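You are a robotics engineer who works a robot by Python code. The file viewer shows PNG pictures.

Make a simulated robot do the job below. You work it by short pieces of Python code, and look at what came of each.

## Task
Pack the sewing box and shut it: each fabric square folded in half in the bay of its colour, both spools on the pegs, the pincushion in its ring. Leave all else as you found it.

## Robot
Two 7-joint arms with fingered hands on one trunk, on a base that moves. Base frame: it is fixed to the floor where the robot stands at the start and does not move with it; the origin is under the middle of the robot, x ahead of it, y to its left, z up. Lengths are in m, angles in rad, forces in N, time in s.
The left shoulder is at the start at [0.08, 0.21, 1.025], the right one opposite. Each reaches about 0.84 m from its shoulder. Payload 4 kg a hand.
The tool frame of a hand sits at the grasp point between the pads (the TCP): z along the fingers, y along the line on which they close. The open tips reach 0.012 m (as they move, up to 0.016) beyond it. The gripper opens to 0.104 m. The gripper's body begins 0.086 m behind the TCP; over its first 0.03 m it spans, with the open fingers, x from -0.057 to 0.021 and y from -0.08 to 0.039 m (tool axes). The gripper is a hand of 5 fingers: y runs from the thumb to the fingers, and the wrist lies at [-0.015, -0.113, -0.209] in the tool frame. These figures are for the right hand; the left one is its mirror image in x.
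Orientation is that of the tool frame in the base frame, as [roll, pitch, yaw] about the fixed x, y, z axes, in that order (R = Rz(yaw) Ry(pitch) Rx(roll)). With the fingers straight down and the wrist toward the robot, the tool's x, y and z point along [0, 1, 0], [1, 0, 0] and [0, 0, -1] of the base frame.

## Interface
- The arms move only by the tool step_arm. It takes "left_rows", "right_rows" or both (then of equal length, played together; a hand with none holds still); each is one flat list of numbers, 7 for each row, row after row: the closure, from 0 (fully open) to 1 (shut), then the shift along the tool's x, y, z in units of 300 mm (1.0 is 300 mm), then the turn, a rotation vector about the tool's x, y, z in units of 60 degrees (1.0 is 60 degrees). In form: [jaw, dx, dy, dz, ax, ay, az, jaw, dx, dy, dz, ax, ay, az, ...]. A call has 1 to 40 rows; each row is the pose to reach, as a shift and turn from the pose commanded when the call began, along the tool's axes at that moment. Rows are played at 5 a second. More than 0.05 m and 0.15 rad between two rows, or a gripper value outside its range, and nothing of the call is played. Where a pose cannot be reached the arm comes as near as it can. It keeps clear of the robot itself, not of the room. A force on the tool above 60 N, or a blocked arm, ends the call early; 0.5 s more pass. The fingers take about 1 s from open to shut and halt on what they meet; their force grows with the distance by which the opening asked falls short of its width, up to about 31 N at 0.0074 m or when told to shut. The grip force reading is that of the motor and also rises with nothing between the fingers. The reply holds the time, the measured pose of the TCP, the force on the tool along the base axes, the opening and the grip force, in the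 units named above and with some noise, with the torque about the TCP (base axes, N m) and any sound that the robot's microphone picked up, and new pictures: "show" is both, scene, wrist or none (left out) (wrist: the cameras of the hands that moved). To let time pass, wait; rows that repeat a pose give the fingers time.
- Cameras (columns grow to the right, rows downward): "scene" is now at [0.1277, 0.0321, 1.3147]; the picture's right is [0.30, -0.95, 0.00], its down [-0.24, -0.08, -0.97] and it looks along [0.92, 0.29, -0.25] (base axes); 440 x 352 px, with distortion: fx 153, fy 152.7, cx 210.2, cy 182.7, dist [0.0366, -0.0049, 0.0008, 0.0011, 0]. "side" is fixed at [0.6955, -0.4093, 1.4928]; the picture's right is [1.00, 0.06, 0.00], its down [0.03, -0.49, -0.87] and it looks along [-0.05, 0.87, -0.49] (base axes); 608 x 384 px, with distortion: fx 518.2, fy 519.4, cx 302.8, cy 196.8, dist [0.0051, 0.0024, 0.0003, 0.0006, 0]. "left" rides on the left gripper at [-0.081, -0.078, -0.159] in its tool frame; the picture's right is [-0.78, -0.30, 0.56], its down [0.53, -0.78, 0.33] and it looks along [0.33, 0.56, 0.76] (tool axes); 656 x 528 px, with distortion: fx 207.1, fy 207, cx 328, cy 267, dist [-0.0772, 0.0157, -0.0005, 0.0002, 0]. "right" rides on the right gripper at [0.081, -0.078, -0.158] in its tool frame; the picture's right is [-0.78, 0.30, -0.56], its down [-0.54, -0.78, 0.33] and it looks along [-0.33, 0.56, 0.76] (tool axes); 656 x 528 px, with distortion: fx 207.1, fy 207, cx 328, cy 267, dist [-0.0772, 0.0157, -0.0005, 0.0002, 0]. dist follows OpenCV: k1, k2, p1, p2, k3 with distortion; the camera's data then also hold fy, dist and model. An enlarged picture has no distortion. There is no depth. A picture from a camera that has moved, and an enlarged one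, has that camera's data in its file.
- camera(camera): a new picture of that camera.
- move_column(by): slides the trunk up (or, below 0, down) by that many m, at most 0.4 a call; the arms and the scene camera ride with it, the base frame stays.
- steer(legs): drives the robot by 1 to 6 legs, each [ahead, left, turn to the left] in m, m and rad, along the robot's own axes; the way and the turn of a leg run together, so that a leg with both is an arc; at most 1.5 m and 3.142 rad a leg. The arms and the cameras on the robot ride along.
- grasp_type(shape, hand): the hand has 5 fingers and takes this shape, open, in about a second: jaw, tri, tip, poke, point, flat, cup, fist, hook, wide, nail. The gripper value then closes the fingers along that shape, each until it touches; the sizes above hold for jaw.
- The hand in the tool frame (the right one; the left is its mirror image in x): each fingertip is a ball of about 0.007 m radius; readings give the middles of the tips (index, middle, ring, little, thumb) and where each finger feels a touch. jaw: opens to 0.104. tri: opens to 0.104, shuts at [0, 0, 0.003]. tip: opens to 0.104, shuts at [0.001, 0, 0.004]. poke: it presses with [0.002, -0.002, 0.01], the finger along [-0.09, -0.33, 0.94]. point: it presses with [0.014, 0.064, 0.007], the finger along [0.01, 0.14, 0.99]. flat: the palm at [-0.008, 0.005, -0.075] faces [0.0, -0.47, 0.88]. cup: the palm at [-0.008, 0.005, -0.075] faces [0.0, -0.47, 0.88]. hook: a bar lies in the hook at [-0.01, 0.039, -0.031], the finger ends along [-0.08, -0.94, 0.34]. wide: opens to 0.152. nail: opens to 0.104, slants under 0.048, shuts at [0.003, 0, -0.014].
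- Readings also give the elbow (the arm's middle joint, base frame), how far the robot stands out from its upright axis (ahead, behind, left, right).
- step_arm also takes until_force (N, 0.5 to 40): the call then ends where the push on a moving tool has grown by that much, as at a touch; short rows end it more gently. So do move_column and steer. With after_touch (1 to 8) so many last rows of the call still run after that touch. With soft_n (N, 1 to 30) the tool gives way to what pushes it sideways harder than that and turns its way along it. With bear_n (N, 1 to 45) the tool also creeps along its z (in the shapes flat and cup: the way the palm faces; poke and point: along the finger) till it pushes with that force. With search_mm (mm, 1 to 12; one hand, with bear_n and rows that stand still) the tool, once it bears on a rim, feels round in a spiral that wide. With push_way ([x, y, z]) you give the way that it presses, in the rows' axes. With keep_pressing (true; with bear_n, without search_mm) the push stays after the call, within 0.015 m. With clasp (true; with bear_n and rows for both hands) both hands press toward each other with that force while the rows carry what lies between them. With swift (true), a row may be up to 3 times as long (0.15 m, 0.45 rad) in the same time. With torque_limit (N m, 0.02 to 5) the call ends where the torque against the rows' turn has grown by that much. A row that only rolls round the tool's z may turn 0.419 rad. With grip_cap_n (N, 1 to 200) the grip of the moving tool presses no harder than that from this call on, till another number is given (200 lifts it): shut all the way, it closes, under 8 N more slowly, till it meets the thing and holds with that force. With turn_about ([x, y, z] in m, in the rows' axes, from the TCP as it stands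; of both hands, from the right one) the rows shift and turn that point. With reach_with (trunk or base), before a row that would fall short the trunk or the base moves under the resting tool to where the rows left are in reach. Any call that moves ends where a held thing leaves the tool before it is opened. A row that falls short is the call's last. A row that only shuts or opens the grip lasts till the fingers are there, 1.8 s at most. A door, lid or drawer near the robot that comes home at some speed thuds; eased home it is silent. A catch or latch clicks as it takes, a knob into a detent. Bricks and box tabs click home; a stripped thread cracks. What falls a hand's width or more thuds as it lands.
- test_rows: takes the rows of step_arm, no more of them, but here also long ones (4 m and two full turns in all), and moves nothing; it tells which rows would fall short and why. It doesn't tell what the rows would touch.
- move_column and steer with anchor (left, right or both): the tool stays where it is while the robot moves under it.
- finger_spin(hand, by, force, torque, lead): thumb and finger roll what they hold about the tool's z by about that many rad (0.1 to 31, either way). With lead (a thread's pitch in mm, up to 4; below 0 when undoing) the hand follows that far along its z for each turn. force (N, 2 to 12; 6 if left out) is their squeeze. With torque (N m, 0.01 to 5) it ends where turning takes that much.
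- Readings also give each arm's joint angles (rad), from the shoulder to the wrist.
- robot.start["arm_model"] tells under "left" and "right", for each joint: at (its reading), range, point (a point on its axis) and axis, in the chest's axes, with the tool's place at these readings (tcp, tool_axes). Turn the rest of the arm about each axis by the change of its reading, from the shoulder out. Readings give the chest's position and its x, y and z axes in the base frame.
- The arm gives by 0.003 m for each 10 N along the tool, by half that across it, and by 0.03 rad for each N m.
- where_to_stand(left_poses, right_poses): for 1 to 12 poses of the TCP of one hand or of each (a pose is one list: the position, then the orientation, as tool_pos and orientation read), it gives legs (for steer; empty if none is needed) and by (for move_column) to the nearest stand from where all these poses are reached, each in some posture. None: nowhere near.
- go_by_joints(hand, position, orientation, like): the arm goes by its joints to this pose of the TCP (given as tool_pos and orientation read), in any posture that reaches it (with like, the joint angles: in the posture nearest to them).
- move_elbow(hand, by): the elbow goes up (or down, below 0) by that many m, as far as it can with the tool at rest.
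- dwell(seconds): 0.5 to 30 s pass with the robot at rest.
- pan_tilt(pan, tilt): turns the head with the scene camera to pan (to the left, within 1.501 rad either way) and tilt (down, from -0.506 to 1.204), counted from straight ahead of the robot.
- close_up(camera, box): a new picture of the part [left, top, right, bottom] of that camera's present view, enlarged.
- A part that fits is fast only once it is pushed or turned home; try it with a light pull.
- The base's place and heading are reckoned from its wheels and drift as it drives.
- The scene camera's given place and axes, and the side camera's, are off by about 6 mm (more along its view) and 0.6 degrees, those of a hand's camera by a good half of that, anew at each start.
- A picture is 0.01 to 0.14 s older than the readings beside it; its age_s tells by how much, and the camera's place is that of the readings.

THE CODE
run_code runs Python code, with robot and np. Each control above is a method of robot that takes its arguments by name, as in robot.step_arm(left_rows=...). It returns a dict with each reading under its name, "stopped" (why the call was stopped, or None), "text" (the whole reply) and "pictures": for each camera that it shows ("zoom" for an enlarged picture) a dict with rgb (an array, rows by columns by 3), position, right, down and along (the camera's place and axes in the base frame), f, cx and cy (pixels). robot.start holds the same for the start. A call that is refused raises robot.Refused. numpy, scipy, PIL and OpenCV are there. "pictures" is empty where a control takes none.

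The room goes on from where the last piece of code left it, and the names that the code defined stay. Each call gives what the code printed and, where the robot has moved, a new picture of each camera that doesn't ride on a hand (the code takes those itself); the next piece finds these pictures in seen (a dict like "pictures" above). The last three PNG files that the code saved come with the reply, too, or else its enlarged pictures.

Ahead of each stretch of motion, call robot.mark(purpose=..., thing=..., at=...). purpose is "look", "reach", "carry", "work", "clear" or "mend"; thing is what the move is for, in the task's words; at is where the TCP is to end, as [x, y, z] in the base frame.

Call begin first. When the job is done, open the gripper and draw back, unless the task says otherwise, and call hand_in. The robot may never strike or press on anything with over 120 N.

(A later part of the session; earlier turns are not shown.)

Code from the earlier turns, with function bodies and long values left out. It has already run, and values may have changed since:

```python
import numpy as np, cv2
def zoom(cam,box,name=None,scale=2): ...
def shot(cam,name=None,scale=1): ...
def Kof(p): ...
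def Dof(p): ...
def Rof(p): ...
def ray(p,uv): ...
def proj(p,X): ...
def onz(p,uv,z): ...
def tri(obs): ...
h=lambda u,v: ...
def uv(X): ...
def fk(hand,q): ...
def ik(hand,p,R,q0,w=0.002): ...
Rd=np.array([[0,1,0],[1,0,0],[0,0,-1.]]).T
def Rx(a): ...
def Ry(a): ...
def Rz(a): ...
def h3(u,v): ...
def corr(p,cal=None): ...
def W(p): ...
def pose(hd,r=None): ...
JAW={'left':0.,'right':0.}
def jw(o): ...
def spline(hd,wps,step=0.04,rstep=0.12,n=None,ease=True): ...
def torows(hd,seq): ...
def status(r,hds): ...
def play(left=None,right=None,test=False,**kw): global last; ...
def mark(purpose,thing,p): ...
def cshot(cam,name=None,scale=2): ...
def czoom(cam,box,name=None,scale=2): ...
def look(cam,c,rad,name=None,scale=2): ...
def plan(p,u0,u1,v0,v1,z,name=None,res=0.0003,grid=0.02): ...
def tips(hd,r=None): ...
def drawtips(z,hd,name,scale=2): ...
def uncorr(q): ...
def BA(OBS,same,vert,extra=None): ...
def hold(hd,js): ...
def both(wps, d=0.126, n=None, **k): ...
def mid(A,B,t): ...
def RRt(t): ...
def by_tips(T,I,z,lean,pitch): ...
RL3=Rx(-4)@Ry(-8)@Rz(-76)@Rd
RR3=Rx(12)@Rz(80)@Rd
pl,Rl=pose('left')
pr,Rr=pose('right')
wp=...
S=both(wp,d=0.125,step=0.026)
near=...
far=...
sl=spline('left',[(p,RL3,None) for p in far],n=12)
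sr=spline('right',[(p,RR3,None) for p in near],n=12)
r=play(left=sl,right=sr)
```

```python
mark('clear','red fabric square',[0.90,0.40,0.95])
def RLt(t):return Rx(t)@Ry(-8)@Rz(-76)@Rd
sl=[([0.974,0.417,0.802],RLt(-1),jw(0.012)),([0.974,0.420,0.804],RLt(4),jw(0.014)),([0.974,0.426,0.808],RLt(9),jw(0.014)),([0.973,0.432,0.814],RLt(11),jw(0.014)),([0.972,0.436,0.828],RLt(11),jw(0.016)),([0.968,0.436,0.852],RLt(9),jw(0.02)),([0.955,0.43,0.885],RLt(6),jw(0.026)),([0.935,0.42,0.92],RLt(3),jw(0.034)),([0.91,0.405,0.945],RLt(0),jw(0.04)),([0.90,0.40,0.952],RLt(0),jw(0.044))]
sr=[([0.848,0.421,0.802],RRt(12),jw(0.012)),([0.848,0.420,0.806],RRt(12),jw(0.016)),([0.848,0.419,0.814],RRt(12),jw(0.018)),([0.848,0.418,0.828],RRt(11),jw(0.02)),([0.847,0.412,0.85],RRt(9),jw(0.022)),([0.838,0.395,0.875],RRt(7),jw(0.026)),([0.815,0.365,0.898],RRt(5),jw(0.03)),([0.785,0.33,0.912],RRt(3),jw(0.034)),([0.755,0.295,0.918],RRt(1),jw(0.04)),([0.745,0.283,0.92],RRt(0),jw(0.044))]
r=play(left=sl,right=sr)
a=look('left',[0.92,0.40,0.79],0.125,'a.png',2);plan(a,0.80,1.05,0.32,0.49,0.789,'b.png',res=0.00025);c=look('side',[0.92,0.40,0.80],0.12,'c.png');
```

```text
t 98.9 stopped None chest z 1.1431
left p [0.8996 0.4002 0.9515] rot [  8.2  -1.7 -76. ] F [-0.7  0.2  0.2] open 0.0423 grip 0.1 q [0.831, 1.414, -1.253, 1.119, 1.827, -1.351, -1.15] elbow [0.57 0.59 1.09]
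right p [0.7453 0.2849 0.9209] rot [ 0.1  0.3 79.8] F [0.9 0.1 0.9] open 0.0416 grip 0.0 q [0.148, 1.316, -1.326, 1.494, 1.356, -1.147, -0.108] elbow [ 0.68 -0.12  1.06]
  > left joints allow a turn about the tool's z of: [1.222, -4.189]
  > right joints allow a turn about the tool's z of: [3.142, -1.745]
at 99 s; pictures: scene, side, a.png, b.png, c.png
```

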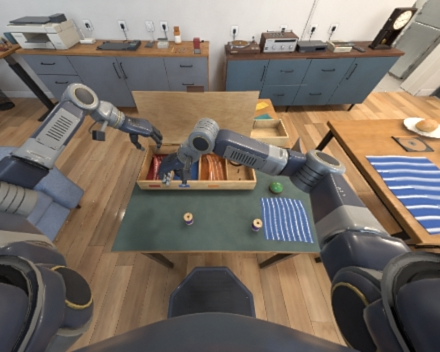

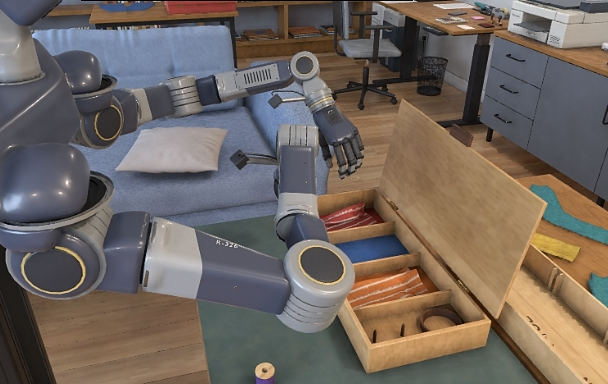

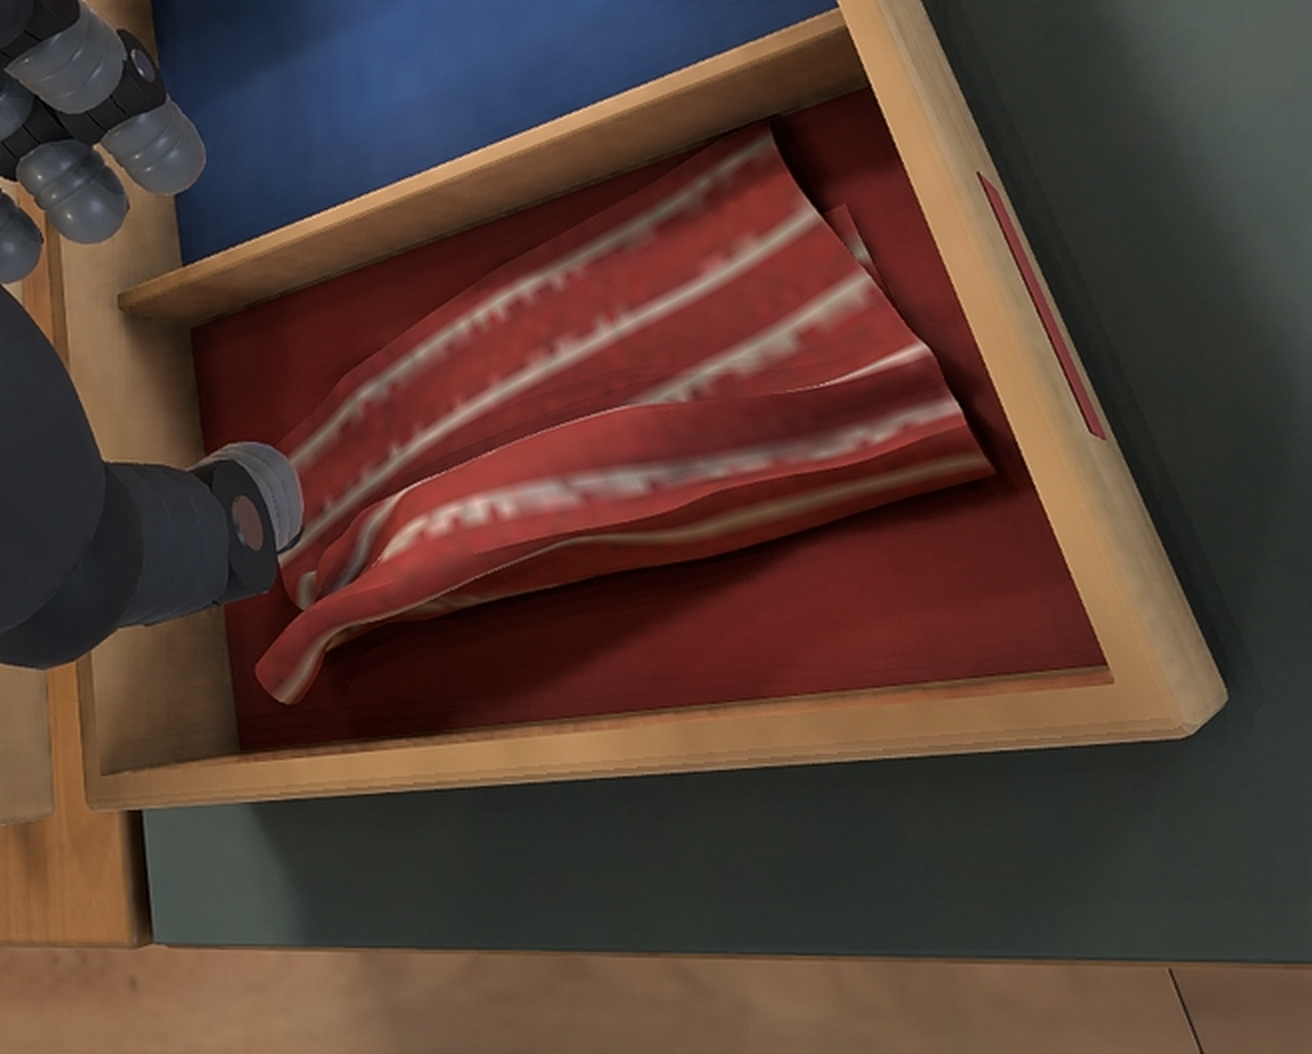

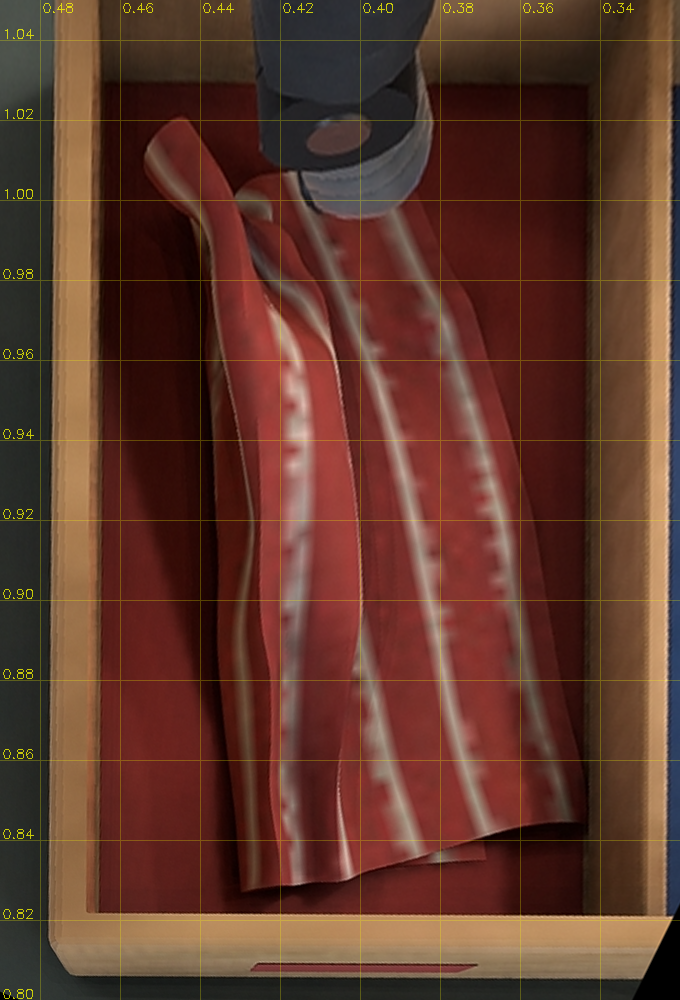

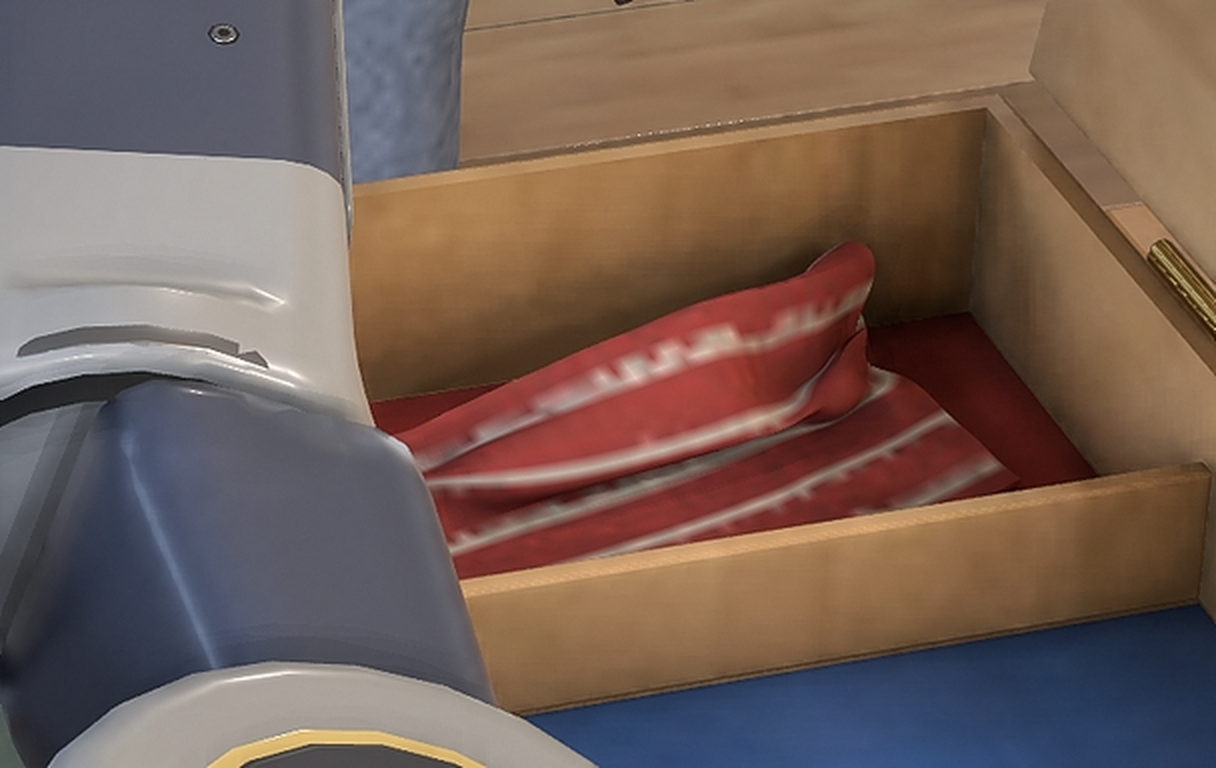

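```python
print('crest far',*[uv(x) if i==0 else x for i,x in enumerate(tri([(a,h(272,650)),(c,h(852,243))]))])
print('far corner top',uv(onz(c,h(1018,485),0.789)))
print('S5 mid',*[uv(x) if i==0 else x for i,x in enumerate(tri([(a,h(460,512)),(c,h(720,343))]))])
s_=look('scene',[0.93,0.40,0.79],0.11,'b.png',3);b=look('right',[0.93,0.40,0.79],0.11,'a.png',2)
```

```text
crest far [0.9886 0.4422 0.825 ] [1.9, 1.9]
far corner top [1.0112 0.3882 0.789 ]
S5 mid [0.9412 0.4181 0.8163] [8.2, 8.2]
at 99 s; pictures: b.png, a.png
```

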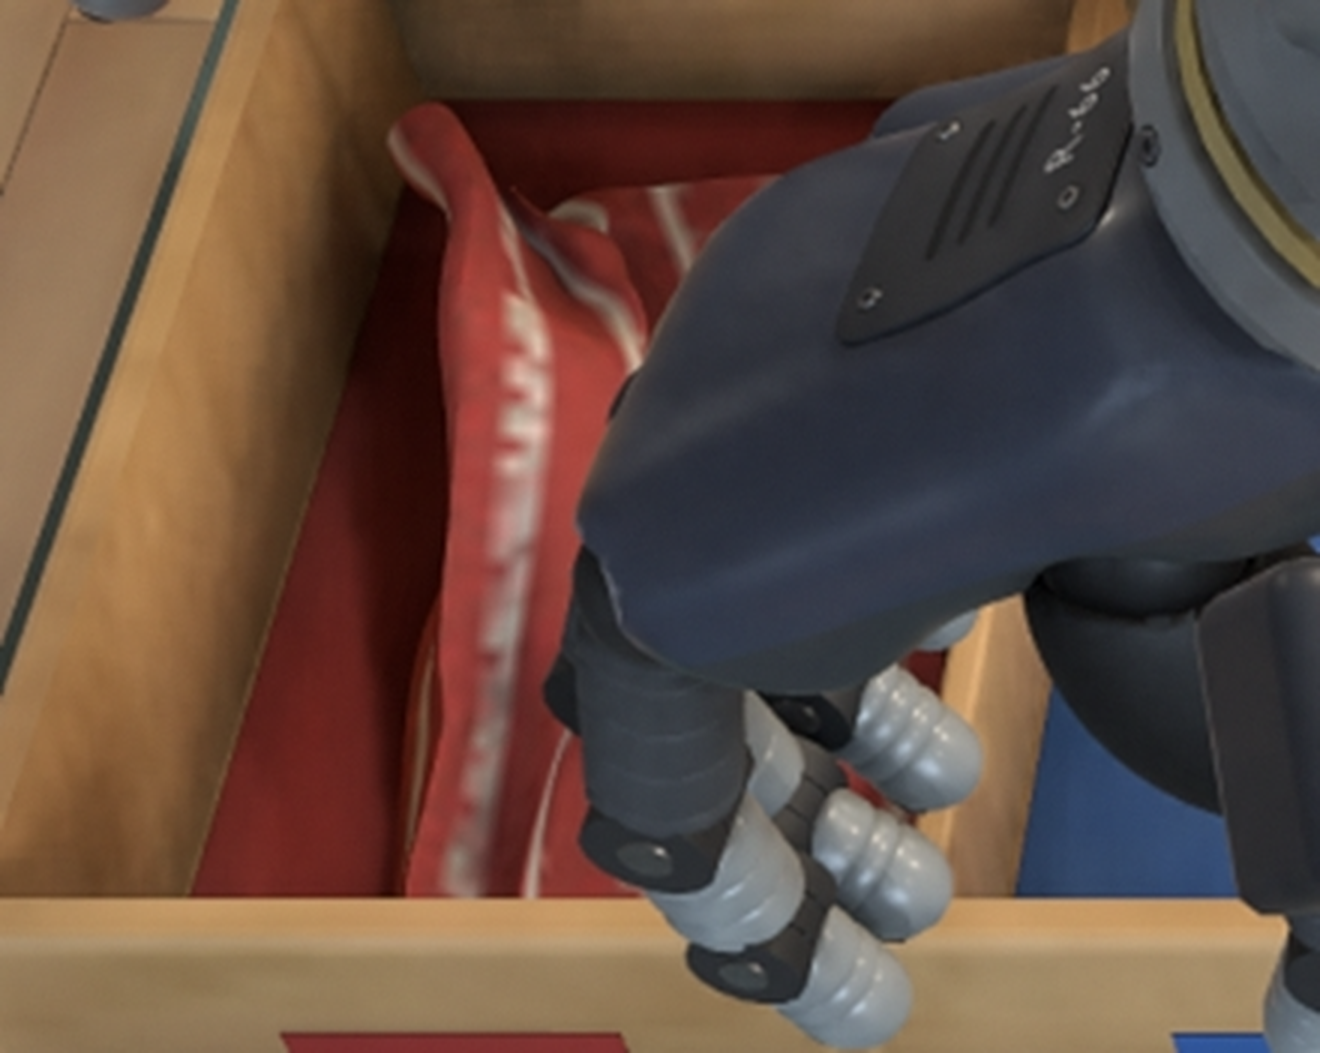

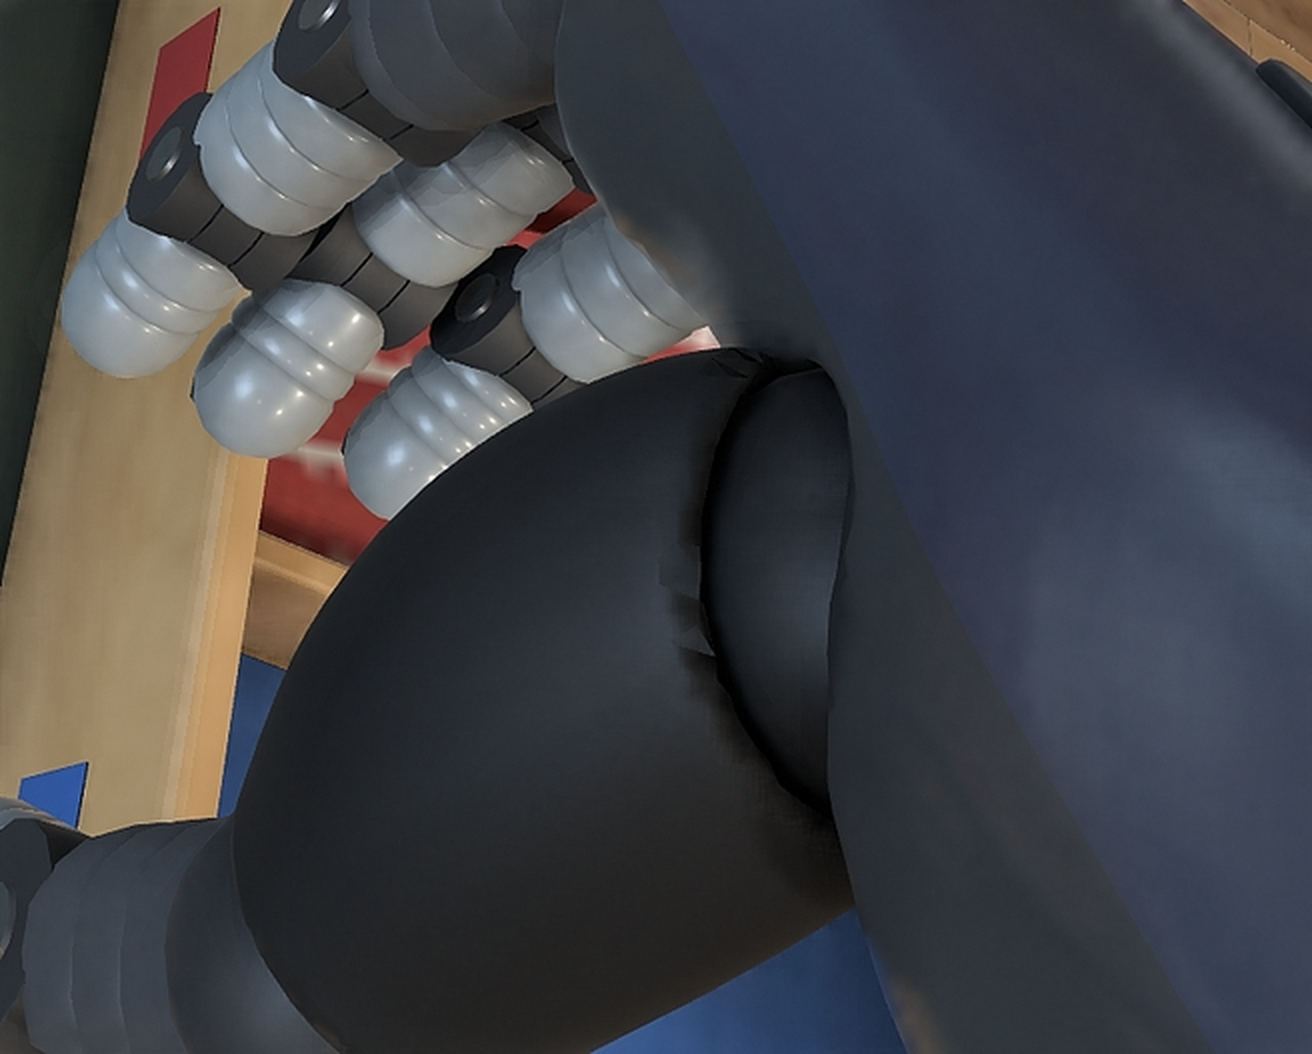

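```python
mark('work','red fabric square',[0.965,0.407,0.80])
def bt(iv,tv,z,pitch,lean=12,iu=0.966):
    y=tv-iv;R=Rx(0)@Rz(-80)@Rx(lean)@Rd@Rx(pitch)
    if (R@np.array([1,0,0]))[2]<0:R=Rz(-80)@Rx(-lean)@Rd@Rx(pitch)
    t=R@np.array([-0.006,y/2,0.004]);return np.array([iu,iv,z])-t,R,jw(y-0.014)
sl=spline('left',[bt(0.385,0.407,0.88,6),bt(0.388,0.408,0.825,8),bt(0.401,0.421,0.803,8)],step=0.03)
r=play(left=sl,grip_cap_n=14);print(tips('left'))
r=play(left=[bt(0.402,0.422,0.799,8)]*4,bear_n=4);print(tips('left'))
a=look('left',[0.94,0.41,0.795],0.09,'a.png',1);c=look('side',[0.94,0.41,0.81],0.10,'c.png');
```

```text
t 101.0 stopped None chest z 1.1432
left p [0.9676 0.4095 0.8081] rot [ 11.7   7.5 -78.3] F [-0.7  0.8 -1.1] open 0.0068 grip 0.0 q [0.543, 1.285, -1.358, 0.641, 1.716, -1.176, -1.491] elbow [0.62 0.53 1.06]
  > left joints allow a turn about the tool's z of: [0.349, -1.745]
[[0.9641 0.3986 0.8016]
 [0.981  0.4028 0.8045]
 [0.9972 0.4037 0.811 ]
 [1.0098 0.4025 0.826 ]
 [0.9661 0.4199 0.8069]]
t 102.3 stopped None chest z 1.1433
left p [0.9694 0.4123 0.8022] rot [ 12.2   7.5 -78.2] F [-0.4 -0.4  4.2] open 0.006 grip 0.0 q [0.532, 1.276, -1.353, 0.618, 1.71, -1.166, -1.515] elbow [0.62 0.53 1.05]
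  > left_mean force: [-0.18, -0.57, 2.57]
  > right_mean force: [-0.15, 0.07, -0.01]
  > left joints allow a turn about the tool's z of: [0.349, -1.745]
[[0.966  0.4046 0.7963]
 [0.9828 0.4056 0.7987]
 [0.999  0.4065 0.8054]
 [1.0115 0.4052 0.8205]
 [0.9677 0.423  0.8008]]
at 102 s; pictures: scene, side, a.png, c.png
```

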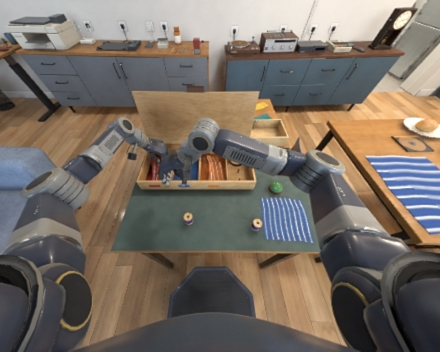

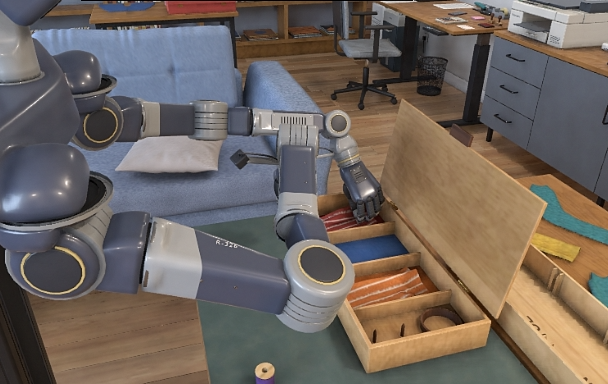

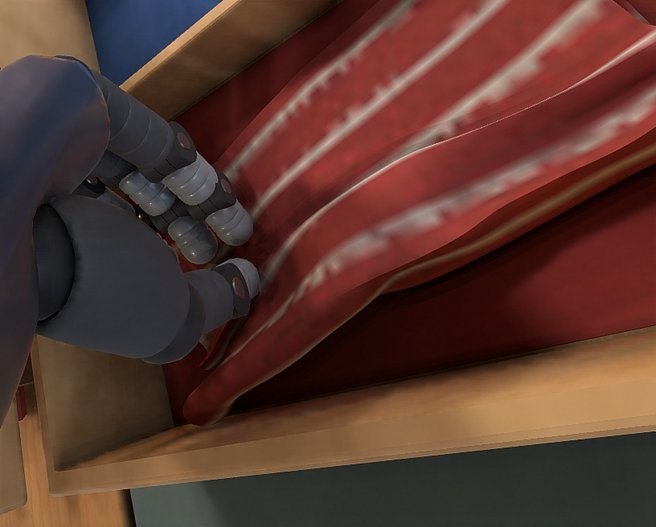

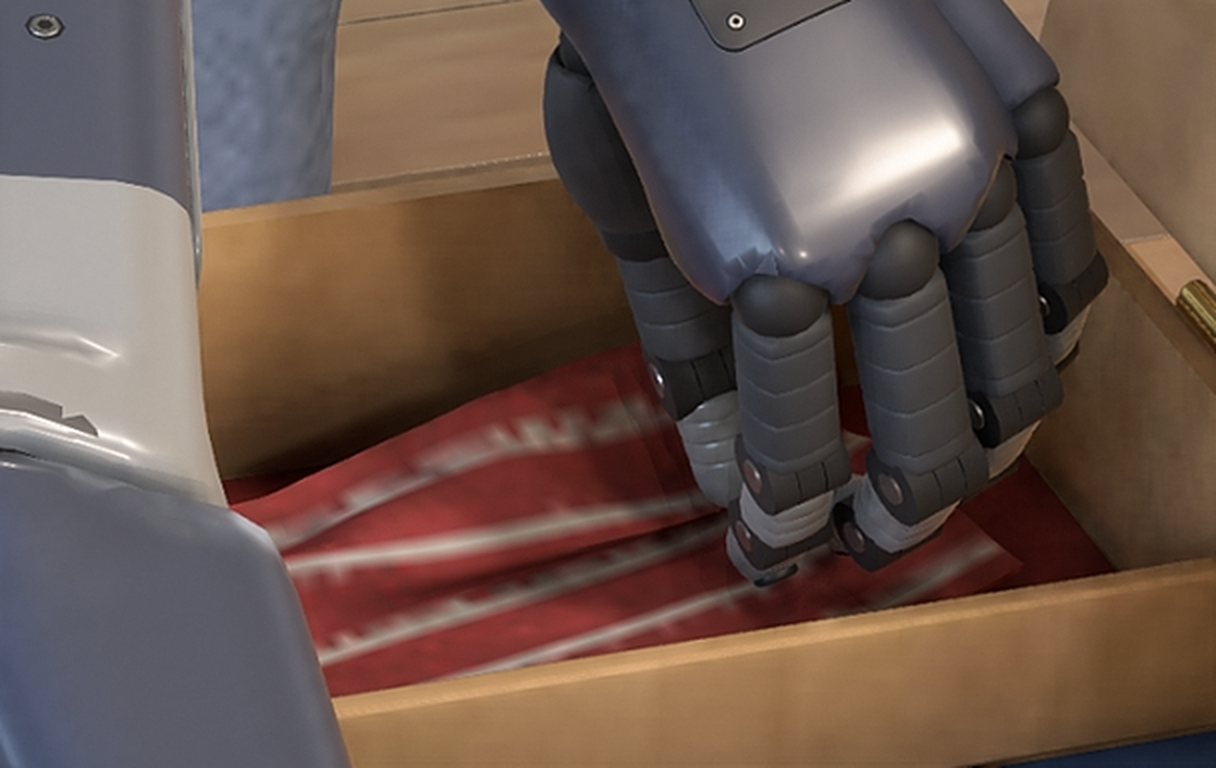

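```python
z=0.7965
sq=[bt(0.397,0.423,z,6.5),bt(0.389,0.426,z,4.8),bt(0.381,0.431,z,3.4),bt(0.375,0.437,z,2.6),bt(0.374,0.440,z,2.2)]
mark('work','red fabric square',sq[-1][0])
r=play(left=sq,bear_n=4);print(tips('left'))
a=look('left',[0.94,0.41,0.795],0.09,'a.png',2);c=look('side',[0.94,0.41,0.81],0.10,'c.png');
```

```text
t 103.8 stopped None chest z 1.1432
left p [0.9666 0.4092 0.7998] rot [ 12.    2.3 -79.9] F [1.6 0.2 4.8] open 0.0549 grip 0.0 q [0.552, 1.244, -1.293, 0.597, 1.766, -1.194, -1.609] elbow [0.62 0.53 1.04]
  > left joints allow a turn about the tool's z of: [0.349, -1.745]
[[0.9689 0.3671 0.7942]
 [0.9844 0.3791 0.7968]
 [0.9996 0.3804 0.804 ]
 [1.0122 0.3804 0.8191]
 [0.9614 0.4446 0.798 ]]
at 104 s; pictures: scene, side, a.png, c.png
```

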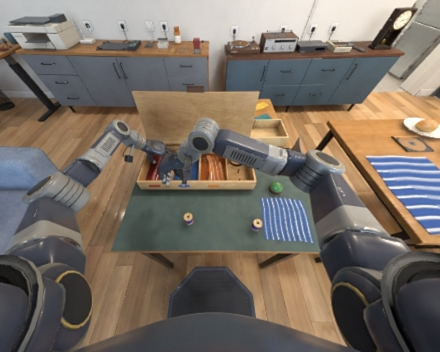

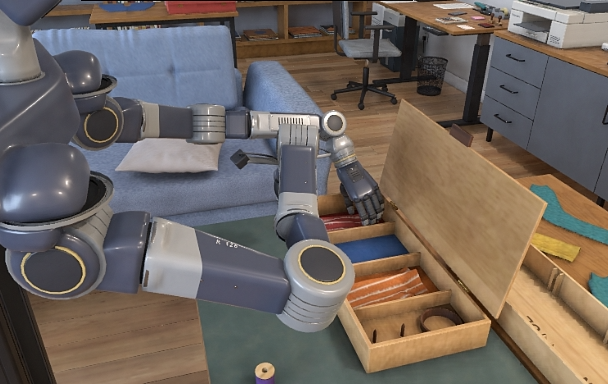

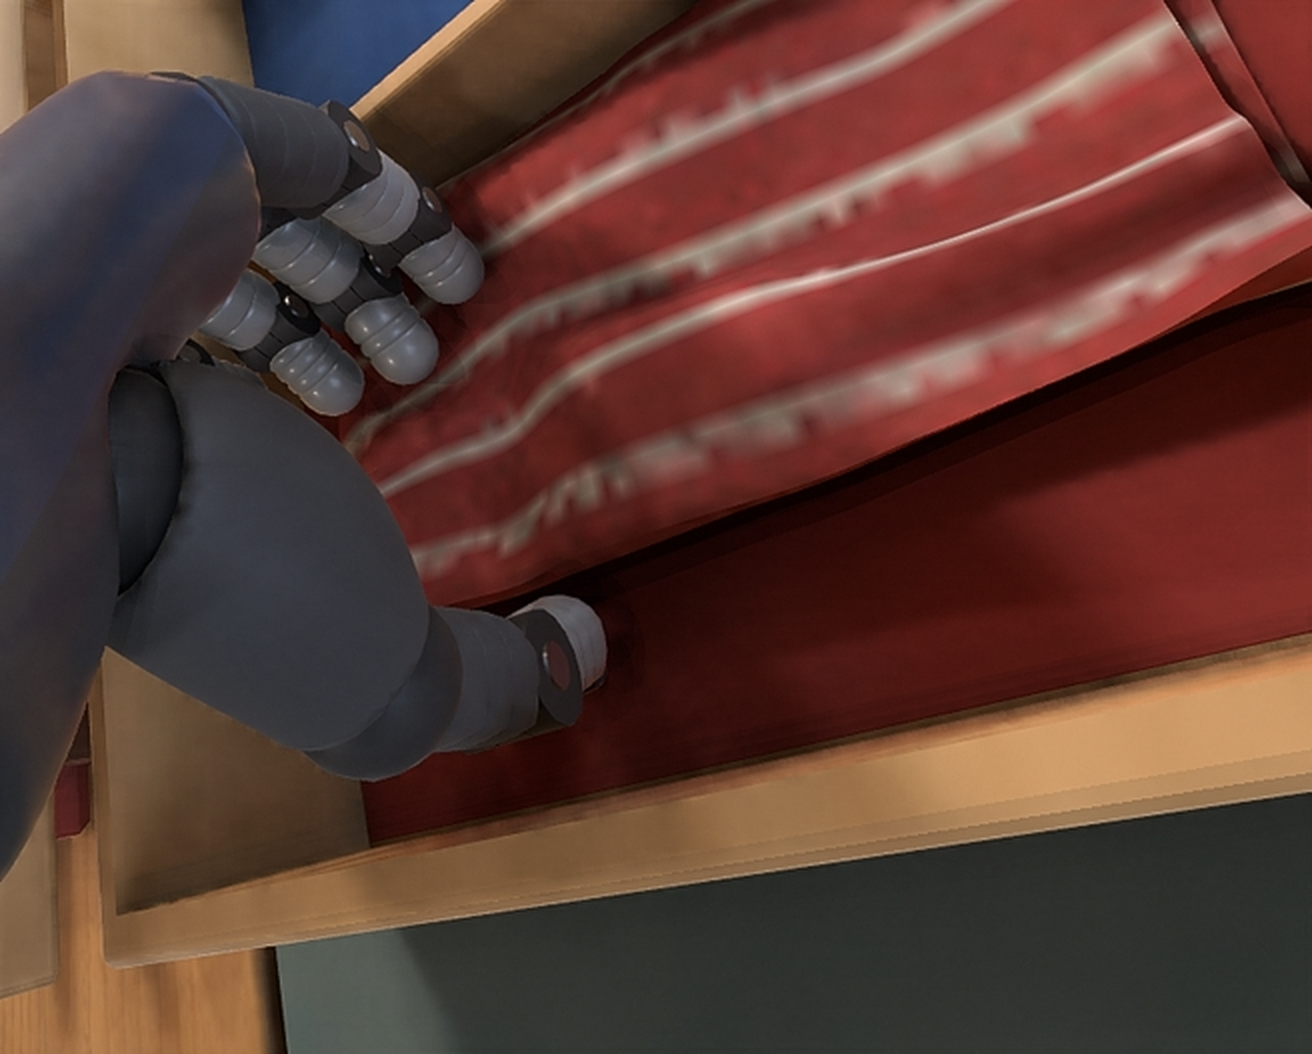

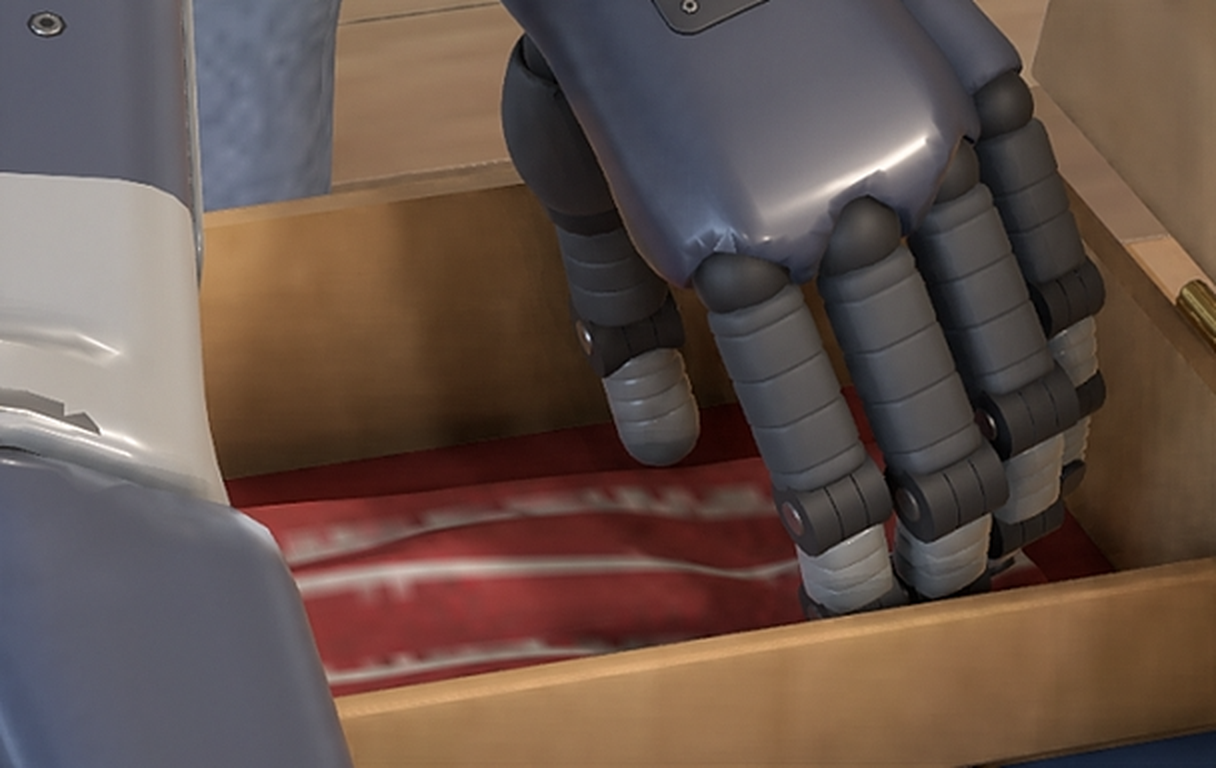

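```python
p,R=pose('left')
mark('clear','red fabric square',[0.90,0.38,0.945])
r=play(left=[(p+[0,0.004,-0.0008],R,JAW['left']),(p+[0,0.009,-0.0008],R,JAW['left']),(p+[0,0.009,0.002],R,JAW['left']),(p+[-0.002,0.008,0.02],R,JAW['left']),(p+[-0.008,0.002,0.05],R,JAW['left']),([0.945,0.402,0.885],R,JAW['left']),([0.925,0.392,0.92],R,JAW['left']),([0.905,0.383,0.94],R,JAW['left']),([0.90,0.38,0.945],R,JAW['left'])])
a=look('left',[0.92,0.40,0.79],0.125,'a.png',2);plan(a,0.80,1.05,0.32,0.49,0.789,'b.png',res=0.00025);c=look('side',[0.92,0.40,0.80],0.12,'c.png');
```

```text
t 106.1 stopped None chest z 1.1438
left p [0.8989 0.3768 0.9436] rot [ 11.9   2.5 -79.9] F [-0.2  0.5  0. ] open 0.0514 grip 0.1 q [0.798, 1.417, -1.285, 1.194, 1.756, -1.314, -1.143] elbow [0.58 0.59 1.09]
  > left joints allow a turn about the tool's z of: [1.92, -3.84]
at 106 s; pictures: scene, side, a.png, b.png, c.png
```

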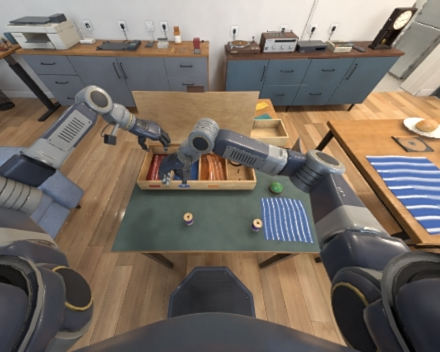

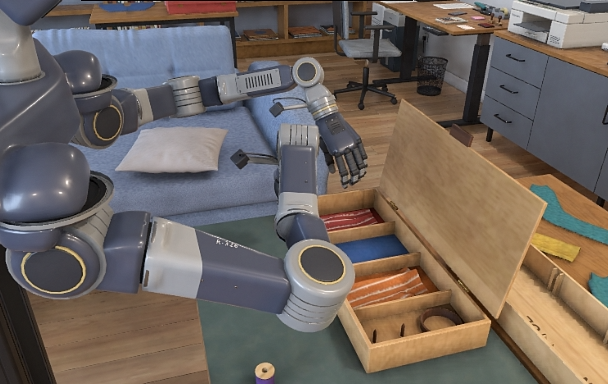

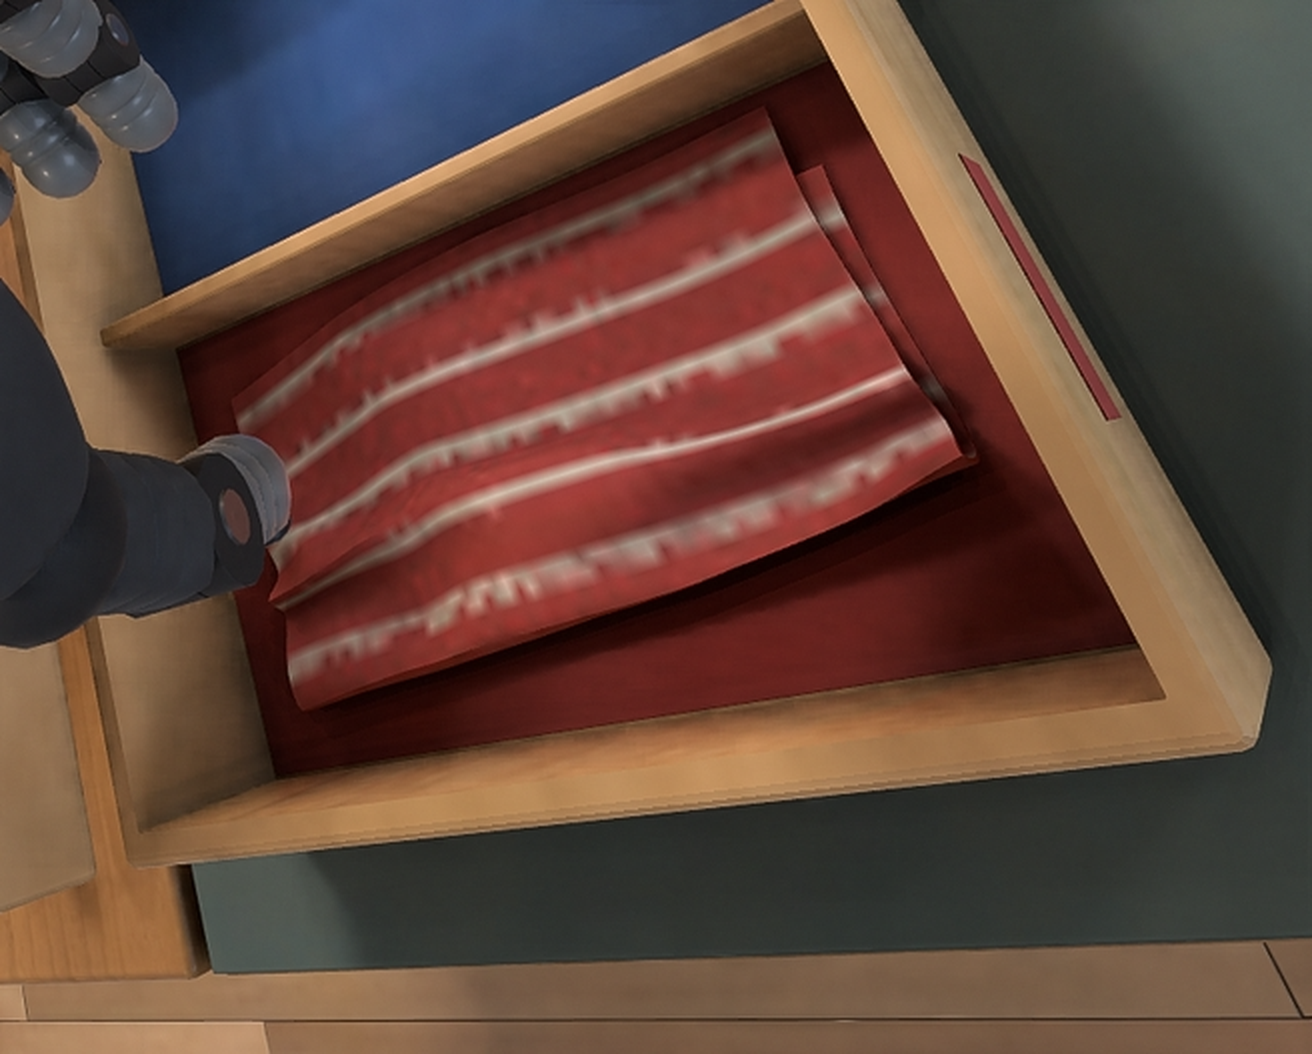

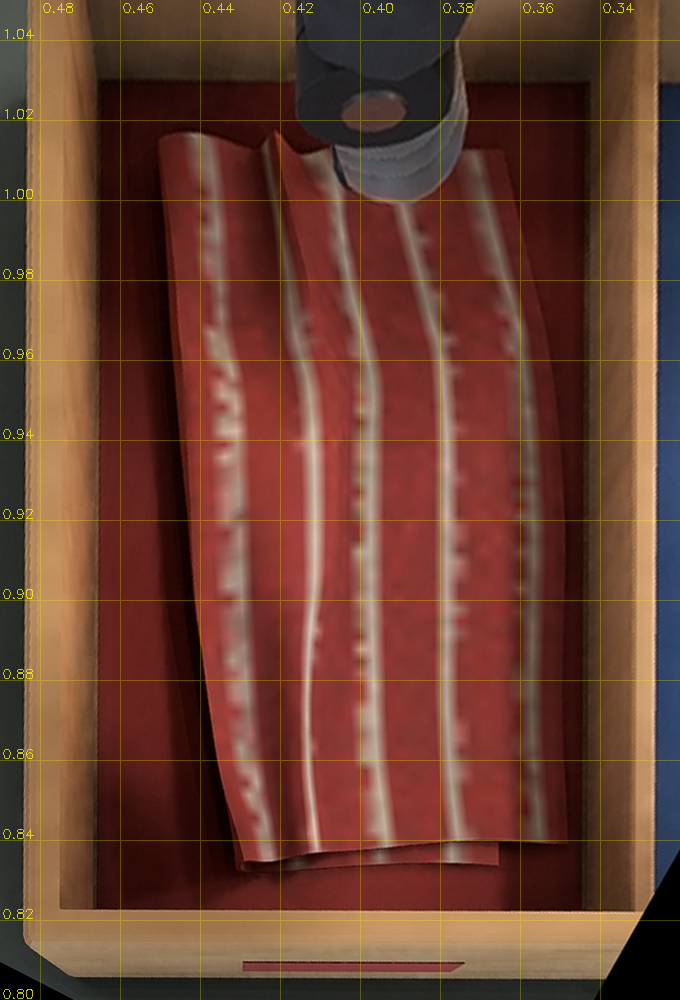

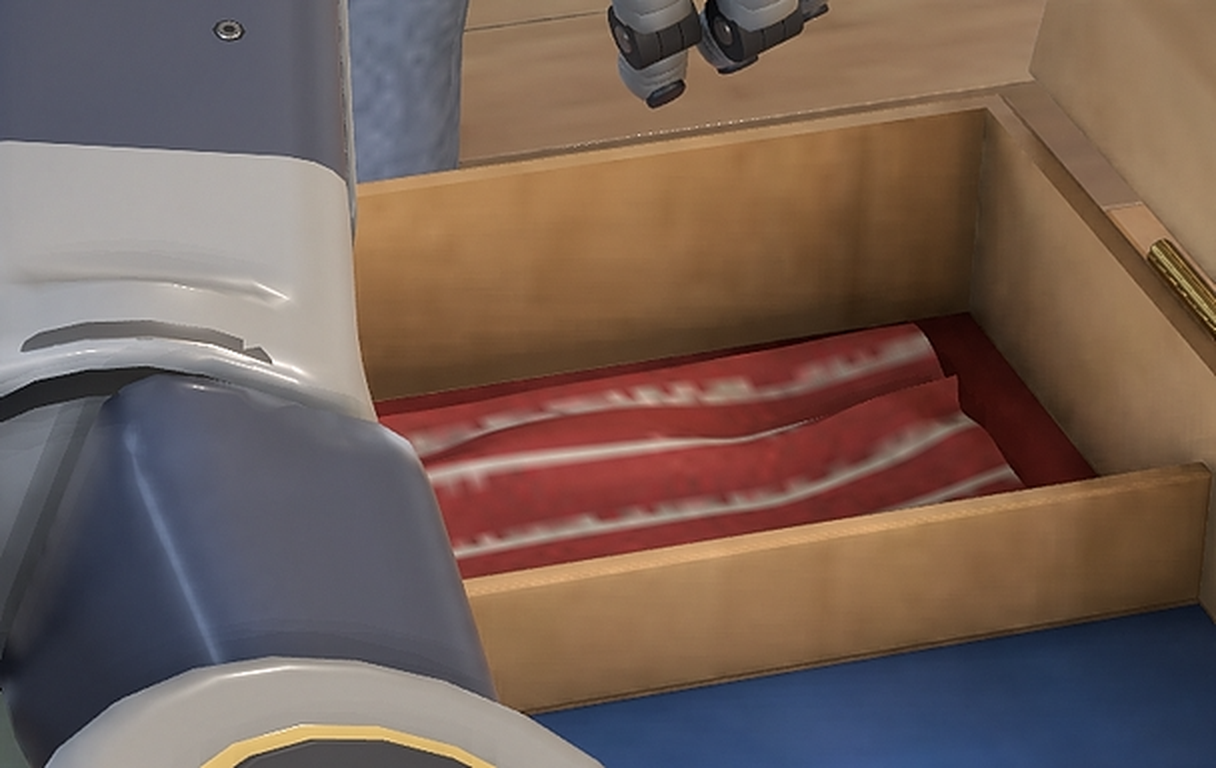

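```python
YLb=Rz(-88)@Rd@Rx(-1.3);YRb=Rz(79)@Rd@Rx(-1.3);o=jw(0.056)
sl=spline('left',[([0.82,0.15,0.935],Ry(-5)@Rz(-84)@Rd,o),([0.74,-0.11,0.885],YLb,o),([0.728,-0.154,0.835],YLb,o),([0.727,-0.155,0.802],YLb,o)],n=20)
sr=spline('right',[([0.67,0.08,0.915],YRb,o),([0.612,-0.115,0.88],YRb,o),([0.603,-0.142,0.835],YRb,o),([0.603,-0.1425,0.802],YRb,o)],n=20)
play(left=sl,right=sr,test=True)
pa=czoom('scene',[255,165,300,210],'a.png',2)
```

```text
20 rows: every row is in reach
left fingertips at the last pose, as now bent (base frame): [[0.745, 0.064, 0.796], [0.761, 0.069, 0.797], [0.777, 0.074, 0.801], [0.792, 0.078, 0.813], [0.726, 0.127, 0.796]]
right fingertips at the last pose, as now bent (base frame): [[0.607, 0.092, 0.797], [0.624, 0.094, 0.797], [0.64, 0.098, 0.801], [0.655, 0.102, 0.813], [0.621, 0.034, 0.796]]
at 106 s; pictures: scene, side, a.png
```

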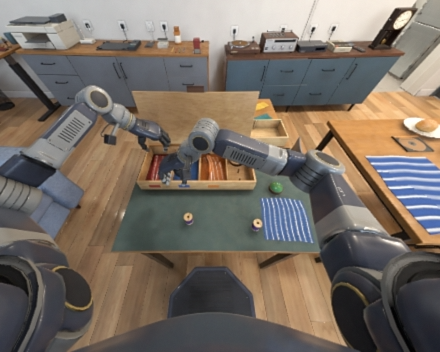

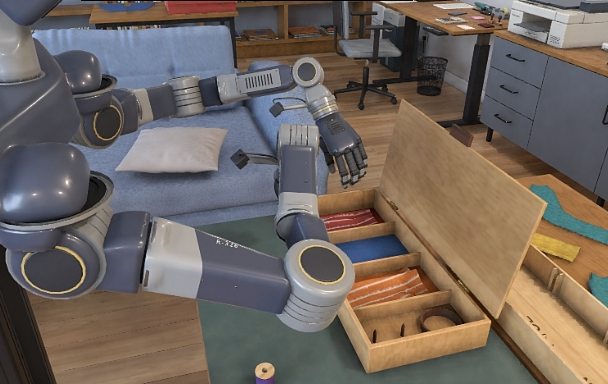

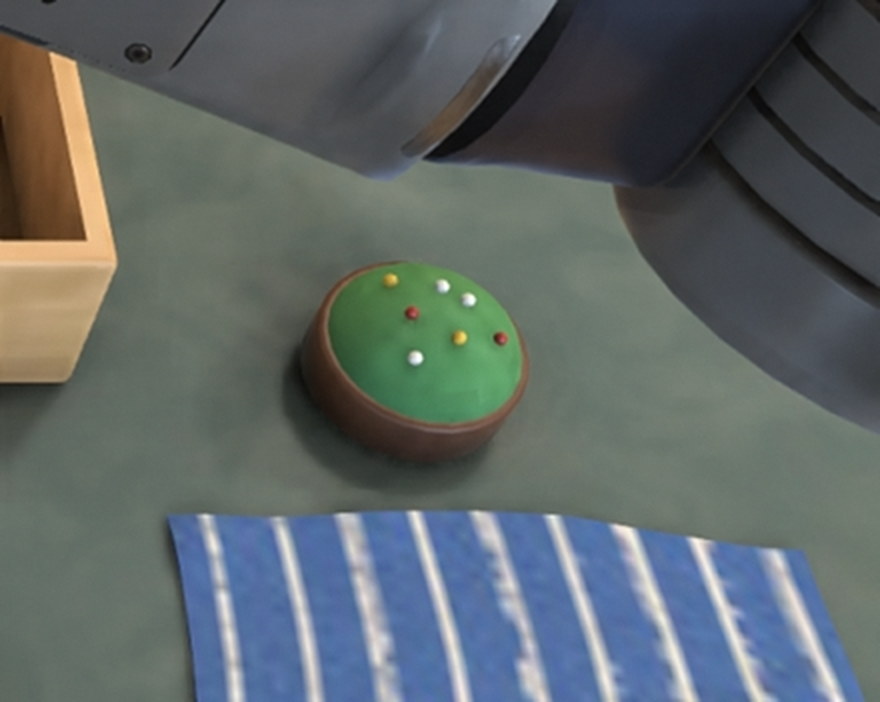

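```python
mark('reach','blue fabric square',[0.727,-0.155,0.791])
r=play(left=sl,right=sr);print(tips('left'),tips('right'))
a=cshot('left');plan(a,0.64,0.85,-0.26,-0.04,0.782,'a.png',res=0.0003);b=cshot('right');plan(b,0.55,0.76,-0.26,-0.02,0.782,'b.png',res=0.0003)
```

```text
t 111.4 stopped None chest z 1.1437
left p [ 0.7287 -0.1521  0.7998] rot [  0.3  -1.1 -87.7] F [ 0.7  0.5 -0.1] open 0.0553 grip 0.0 q [-0.475, 1.255, -1.456, 0.747, 1.531, -0.789, -0.436] elbow [0.65 0.25 1.05]
right p [ 0.6036 -0.1418  0.8015] rot [ 0.1 -1.4 79.2] F [ 0.1  0.3 -0.2] open 0.055 grip 0.0 q [1.857, 1.119, -1.808, 1.901, 1.719, -1.333, -1.365] elbow [ 0.3  -0.31  1.02]
  > left joints allow a turn about the tool's z of: [0.524, -1.745]
  > right joints allow a turn about the tool's z of: [0.698, -1.745]
[[ 0.7241 -0.1876  0.7957]
 [ 0.741  -0.187   0.7965]
 [ 0.7586 -0.1863  0.8003]
 [ 0.7731 -0.188   0.8125]
 [ 0.7272 -0.1163  0.7959]] [[ 0.6042 -0.1062  0.7977]
 [ 0.6207 -0.1091  0.7981]
 [ 0.6378 -0.1122  0.8024]
 [ 0.6525 -0.1128  0.8151]
 [ 0.5974 -0.177   0.7977]]
at 111 s; pictures: scene, side, a.png, b.png
```

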